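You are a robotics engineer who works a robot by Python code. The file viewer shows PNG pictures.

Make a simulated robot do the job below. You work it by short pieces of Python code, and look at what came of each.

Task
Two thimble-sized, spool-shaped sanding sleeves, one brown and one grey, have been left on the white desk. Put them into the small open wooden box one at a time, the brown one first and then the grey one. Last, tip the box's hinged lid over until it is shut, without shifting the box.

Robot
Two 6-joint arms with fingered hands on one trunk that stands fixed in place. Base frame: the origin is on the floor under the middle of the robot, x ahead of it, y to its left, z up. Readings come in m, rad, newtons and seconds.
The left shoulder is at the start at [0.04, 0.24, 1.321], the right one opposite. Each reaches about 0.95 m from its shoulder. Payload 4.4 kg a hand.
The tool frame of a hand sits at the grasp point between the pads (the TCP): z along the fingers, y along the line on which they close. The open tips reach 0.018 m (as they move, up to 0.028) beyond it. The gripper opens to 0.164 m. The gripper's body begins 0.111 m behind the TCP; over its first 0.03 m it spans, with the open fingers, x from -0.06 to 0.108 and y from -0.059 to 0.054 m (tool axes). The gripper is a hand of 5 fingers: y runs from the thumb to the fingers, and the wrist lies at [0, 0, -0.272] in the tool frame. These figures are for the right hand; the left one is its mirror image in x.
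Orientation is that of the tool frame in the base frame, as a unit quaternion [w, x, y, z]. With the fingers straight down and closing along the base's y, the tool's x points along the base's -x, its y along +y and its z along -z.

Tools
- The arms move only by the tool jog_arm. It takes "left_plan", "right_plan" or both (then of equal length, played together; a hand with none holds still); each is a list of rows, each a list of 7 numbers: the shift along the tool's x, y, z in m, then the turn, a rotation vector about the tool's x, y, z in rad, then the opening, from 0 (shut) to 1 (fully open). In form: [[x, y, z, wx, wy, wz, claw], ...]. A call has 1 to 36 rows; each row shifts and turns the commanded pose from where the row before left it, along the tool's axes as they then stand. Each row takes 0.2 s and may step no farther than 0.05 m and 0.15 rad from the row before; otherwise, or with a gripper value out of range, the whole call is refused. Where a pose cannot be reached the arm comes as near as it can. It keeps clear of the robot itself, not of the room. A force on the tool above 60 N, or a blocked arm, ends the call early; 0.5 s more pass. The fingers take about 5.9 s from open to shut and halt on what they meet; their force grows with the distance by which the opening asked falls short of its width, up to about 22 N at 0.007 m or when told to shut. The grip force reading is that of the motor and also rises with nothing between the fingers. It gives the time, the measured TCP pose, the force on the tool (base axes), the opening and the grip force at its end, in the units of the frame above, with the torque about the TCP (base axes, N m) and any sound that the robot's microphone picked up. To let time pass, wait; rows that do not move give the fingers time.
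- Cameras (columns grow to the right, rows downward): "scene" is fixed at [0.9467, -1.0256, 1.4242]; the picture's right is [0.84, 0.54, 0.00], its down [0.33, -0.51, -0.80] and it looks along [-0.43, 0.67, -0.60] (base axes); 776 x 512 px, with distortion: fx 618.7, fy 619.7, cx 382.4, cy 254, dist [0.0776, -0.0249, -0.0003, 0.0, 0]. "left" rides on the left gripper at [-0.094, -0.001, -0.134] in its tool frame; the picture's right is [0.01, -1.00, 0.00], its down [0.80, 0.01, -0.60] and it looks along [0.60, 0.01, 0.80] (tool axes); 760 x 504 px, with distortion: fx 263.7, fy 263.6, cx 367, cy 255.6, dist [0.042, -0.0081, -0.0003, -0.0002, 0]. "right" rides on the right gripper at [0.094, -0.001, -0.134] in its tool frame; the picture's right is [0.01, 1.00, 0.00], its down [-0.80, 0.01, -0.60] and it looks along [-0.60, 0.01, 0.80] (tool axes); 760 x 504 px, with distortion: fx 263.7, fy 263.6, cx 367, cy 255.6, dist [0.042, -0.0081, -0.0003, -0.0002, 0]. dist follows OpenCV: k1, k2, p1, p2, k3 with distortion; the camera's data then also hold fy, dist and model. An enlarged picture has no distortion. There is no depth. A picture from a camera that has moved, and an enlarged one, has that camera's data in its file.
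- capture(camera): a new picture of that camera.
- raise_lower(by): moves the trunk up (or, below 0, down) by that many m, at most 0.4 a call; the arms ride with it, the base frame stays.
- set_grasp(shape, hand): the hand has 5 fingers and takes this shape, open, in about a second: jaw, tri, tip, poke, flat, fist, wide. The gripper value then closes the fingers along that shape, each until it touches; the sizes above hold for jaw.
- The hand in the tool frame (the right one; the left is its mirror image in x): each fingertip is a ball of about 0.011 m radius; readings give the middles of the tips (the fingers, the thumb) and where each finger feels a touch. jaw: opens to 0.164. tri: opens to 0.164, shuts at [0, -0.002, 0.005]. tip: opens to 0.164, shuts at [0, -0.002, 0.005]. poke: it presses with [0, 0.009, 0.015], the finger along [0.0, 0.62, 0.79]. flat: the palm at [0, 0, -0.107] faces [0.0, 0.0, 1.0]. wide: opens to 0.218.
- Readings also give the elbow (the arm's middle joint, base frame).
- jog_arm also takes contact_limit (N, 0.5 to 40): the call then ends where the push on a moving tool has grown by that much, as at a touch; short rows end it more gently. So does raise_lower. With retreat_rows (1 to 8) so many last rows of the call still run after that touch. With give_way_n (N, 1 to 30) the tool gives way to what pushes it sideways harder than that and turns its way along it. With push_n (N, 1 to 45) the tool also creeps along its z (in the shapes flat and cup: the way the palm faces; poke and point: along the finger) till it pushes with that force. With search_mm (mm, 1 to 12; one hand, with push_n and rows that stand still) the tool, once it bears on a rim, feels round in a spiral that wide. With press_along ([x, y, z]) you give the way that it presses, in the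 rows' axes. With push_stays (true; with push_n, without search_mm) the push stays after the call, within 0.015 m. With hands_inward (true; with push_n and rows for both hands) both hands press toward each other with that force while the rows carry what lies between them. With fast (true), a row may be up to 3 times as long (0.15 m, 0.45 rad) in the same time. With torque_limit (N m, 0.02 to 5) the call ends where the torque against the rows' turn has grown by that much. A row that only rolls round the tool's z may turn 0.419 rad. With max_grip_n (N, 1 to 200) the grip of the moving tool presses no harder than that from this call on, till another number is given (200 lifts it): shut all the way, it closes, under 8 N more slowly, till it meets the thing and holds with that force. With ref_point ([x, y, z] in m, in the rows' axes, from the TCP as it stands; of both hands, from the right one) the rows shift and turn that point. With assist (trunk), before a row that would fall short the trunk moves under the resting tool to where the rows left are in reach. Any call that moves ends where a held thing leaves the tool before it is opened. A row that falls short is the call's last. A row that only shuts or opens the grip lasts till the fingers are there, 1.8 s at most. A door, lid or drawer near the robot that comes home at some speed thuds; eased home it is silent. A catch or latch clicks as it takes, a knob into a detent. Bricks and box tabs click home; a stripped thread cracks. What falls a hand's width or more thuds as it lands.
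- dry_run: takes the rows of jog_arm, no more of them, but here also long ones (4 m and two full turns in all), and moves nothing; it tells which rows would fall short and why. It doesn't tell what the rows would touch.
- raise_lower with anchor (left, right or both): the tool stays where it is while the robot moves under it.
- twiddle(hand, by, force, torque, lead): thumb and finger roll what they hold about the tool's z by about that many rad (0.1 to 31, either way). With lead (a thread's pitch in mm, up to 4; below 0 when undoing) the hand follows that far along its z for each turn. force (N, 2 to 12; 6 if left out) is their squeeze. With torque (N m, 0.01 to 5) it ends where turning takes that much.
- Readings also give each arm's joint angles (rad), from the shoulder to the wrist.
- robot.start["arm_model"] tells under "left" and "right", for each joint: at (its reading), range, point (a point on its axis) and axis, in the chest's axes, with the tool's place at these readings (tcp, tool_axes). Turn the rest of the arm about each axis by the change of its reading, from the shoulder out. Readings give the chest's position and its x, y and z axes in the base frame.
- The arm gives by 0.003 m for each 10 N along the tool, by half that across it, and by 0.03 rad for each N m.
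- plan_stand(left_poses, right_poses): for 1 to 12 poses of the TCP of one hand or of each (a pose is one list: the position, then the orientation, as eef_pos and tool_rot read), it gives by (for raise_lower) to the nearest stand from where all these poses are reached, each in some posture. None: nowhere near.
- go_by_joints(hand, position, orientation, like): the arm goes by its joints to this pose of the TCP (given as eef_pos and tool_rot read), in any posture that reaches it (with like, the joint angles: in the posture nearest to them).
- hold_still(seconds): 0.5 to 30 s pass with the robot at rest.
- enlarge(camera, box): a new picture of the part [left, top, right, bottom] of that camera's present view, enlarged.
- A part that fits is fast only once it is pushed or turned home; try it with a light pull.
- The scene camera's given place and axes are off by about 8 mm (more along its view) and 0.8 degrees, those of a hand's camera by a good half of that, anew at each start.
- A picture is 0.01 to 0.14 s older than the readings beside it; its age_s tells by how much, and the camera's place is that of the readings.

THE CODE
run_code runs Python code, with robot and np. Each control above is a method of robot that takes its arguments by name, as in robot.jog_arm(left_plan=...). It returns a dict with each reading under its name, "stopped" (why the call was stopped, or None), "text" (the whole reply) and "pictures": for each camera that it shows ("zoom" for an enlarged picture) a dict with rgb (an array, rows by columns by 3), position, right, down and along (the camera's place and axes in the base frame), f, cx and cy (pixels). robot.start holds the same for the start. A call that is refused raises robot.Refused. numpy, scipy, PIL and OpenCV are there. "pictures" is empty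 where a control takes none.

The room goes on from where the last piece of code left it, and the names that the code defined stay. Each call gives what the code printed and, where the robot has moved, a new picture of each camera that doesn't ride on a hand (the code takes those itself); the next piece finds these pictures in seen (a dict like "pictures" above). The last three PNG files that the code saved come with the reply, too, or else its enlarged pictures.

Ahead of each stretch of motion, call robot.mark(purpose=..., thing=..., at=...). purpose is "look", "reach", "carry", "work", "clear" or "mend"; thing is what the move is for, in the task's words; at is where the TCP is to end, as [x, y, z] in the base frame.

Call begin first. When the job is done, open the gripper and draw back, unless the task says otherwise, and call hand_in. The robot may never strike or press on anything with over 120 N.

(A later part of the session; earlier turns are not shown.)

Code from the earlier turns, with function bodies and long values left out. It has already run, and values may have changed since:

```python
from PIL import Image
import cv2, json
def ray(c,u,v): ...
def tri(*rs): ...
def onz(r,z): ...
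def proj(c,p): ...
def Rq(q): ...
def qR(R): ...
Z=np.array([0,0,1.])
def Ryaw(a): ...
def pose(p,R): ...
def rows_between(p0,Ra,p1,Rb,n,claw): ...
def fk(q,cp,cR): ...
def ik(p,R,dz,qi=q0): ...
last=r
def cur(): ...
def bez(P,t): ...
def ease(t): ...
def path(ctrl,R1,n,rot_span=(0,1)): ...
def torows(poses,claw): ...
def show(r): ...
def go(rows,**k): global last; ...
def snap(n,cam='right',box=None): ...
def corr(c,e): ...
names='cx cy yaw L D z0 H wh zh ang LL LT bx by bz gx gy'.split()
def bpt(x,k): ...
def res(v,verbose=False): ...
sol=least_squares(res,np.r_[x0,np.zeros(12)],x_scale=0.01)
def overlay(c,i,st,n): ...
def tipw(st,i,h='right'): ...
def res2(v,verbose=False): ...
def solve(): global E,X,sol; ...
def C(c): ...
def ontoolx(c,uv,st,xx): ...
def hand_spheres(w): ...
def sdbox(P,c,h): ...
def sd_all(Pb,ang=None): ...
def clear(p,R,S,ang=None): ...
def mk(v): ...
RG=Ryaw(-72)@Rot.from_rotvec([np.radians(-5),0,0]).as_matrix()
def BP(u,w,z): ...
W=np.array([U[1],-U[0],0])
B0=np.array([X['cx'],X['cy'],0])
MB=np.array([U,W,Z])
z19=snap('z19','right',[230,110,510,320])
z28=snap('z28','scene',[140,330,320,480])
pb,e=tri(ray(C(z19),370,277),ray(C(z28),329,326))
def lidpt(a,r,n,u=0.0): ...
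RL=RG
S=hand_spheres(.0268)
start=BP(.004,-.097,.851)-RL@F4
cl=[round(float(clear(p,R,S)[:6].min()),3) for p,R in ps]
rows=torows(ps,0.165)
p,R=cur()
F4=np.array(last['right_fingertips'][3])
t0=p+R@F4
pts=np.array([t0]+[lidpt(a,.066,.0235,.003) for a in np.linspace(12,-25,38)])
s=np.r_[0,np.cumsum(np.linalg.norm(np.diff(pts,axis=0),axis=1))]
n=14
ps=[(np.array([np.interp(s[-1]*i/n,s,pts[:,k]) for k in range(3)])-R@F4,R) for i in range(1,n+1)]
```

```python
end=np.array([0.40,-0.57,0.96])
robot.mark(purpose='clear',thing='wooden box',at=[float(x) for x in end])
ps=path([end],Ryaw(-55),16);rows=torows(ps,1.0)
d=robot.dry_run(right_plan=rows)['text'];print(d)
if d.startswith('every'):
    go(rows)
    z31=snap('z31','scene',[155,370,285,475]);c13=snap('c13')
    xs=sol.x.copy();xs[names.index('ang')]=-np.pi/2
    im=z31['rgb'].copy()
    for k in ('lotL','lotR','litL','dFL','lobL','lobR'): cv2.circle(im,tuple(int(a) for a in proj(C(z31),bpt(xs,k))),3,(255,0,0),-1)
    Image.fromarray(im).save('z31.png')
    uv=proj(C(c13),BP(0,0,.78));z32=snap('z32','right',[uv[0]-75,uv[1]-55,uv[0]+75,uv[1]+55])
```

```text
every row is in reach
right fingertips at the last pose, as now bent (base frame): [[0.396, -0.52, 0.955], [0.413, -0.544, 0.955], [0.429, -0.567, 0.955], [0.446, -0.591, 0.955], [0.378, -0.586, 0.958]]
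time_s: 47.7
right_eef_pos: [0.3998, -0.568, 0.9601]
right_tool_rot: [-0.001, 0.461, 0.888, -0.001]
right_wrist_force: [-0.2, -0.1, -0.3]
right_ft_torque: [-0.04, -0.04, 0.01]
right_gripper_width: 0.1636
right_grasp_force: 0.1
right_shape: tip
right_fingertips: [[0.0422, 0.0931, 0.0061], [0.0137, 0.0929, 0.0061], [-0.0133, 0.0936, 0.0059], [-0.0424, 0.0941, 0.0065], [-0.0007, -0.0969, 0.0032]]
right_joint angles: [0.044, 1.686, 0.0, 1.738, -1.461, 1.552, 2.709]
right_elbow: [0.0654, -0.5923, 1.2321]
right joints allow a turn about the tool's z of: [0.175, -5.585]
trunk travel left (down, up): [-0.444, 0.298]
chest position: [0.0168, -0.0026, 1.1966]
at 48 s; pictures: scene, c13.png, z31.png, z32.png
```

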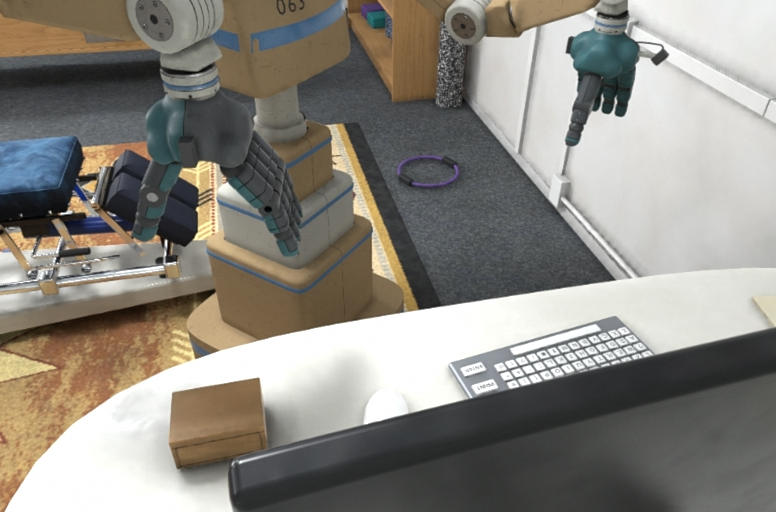

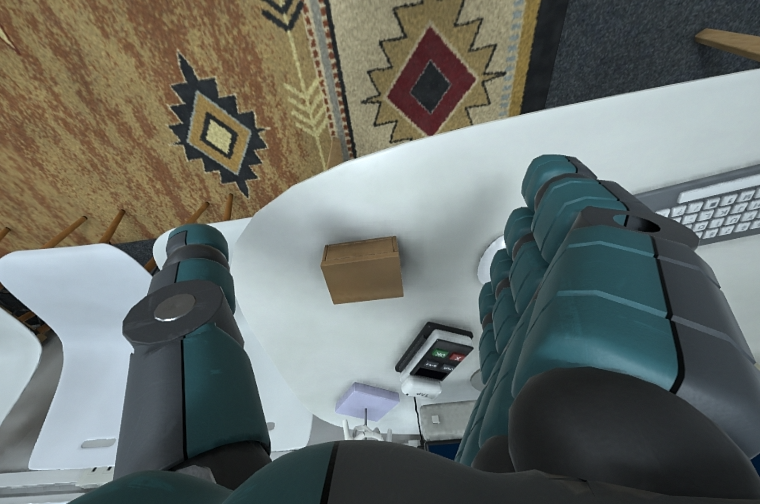

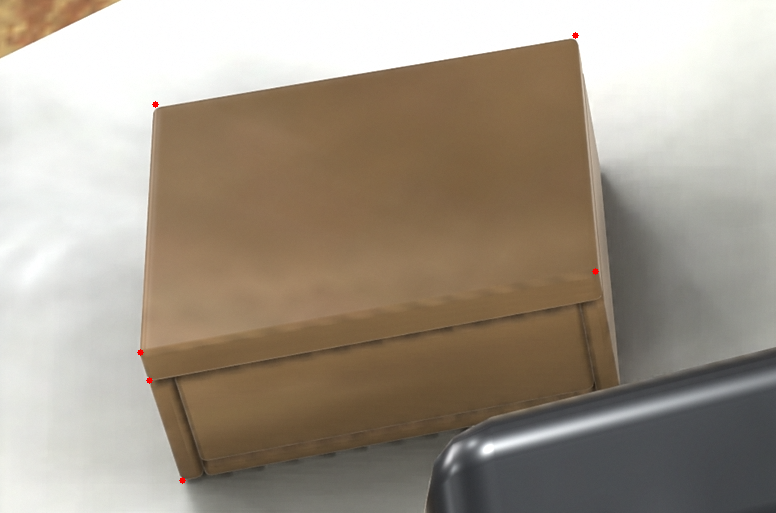

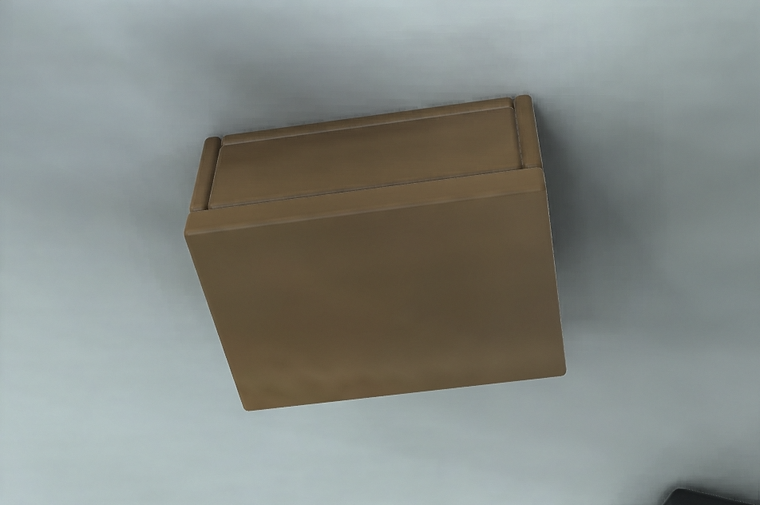

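Request:
hand_in()

```text
Handed in.
```

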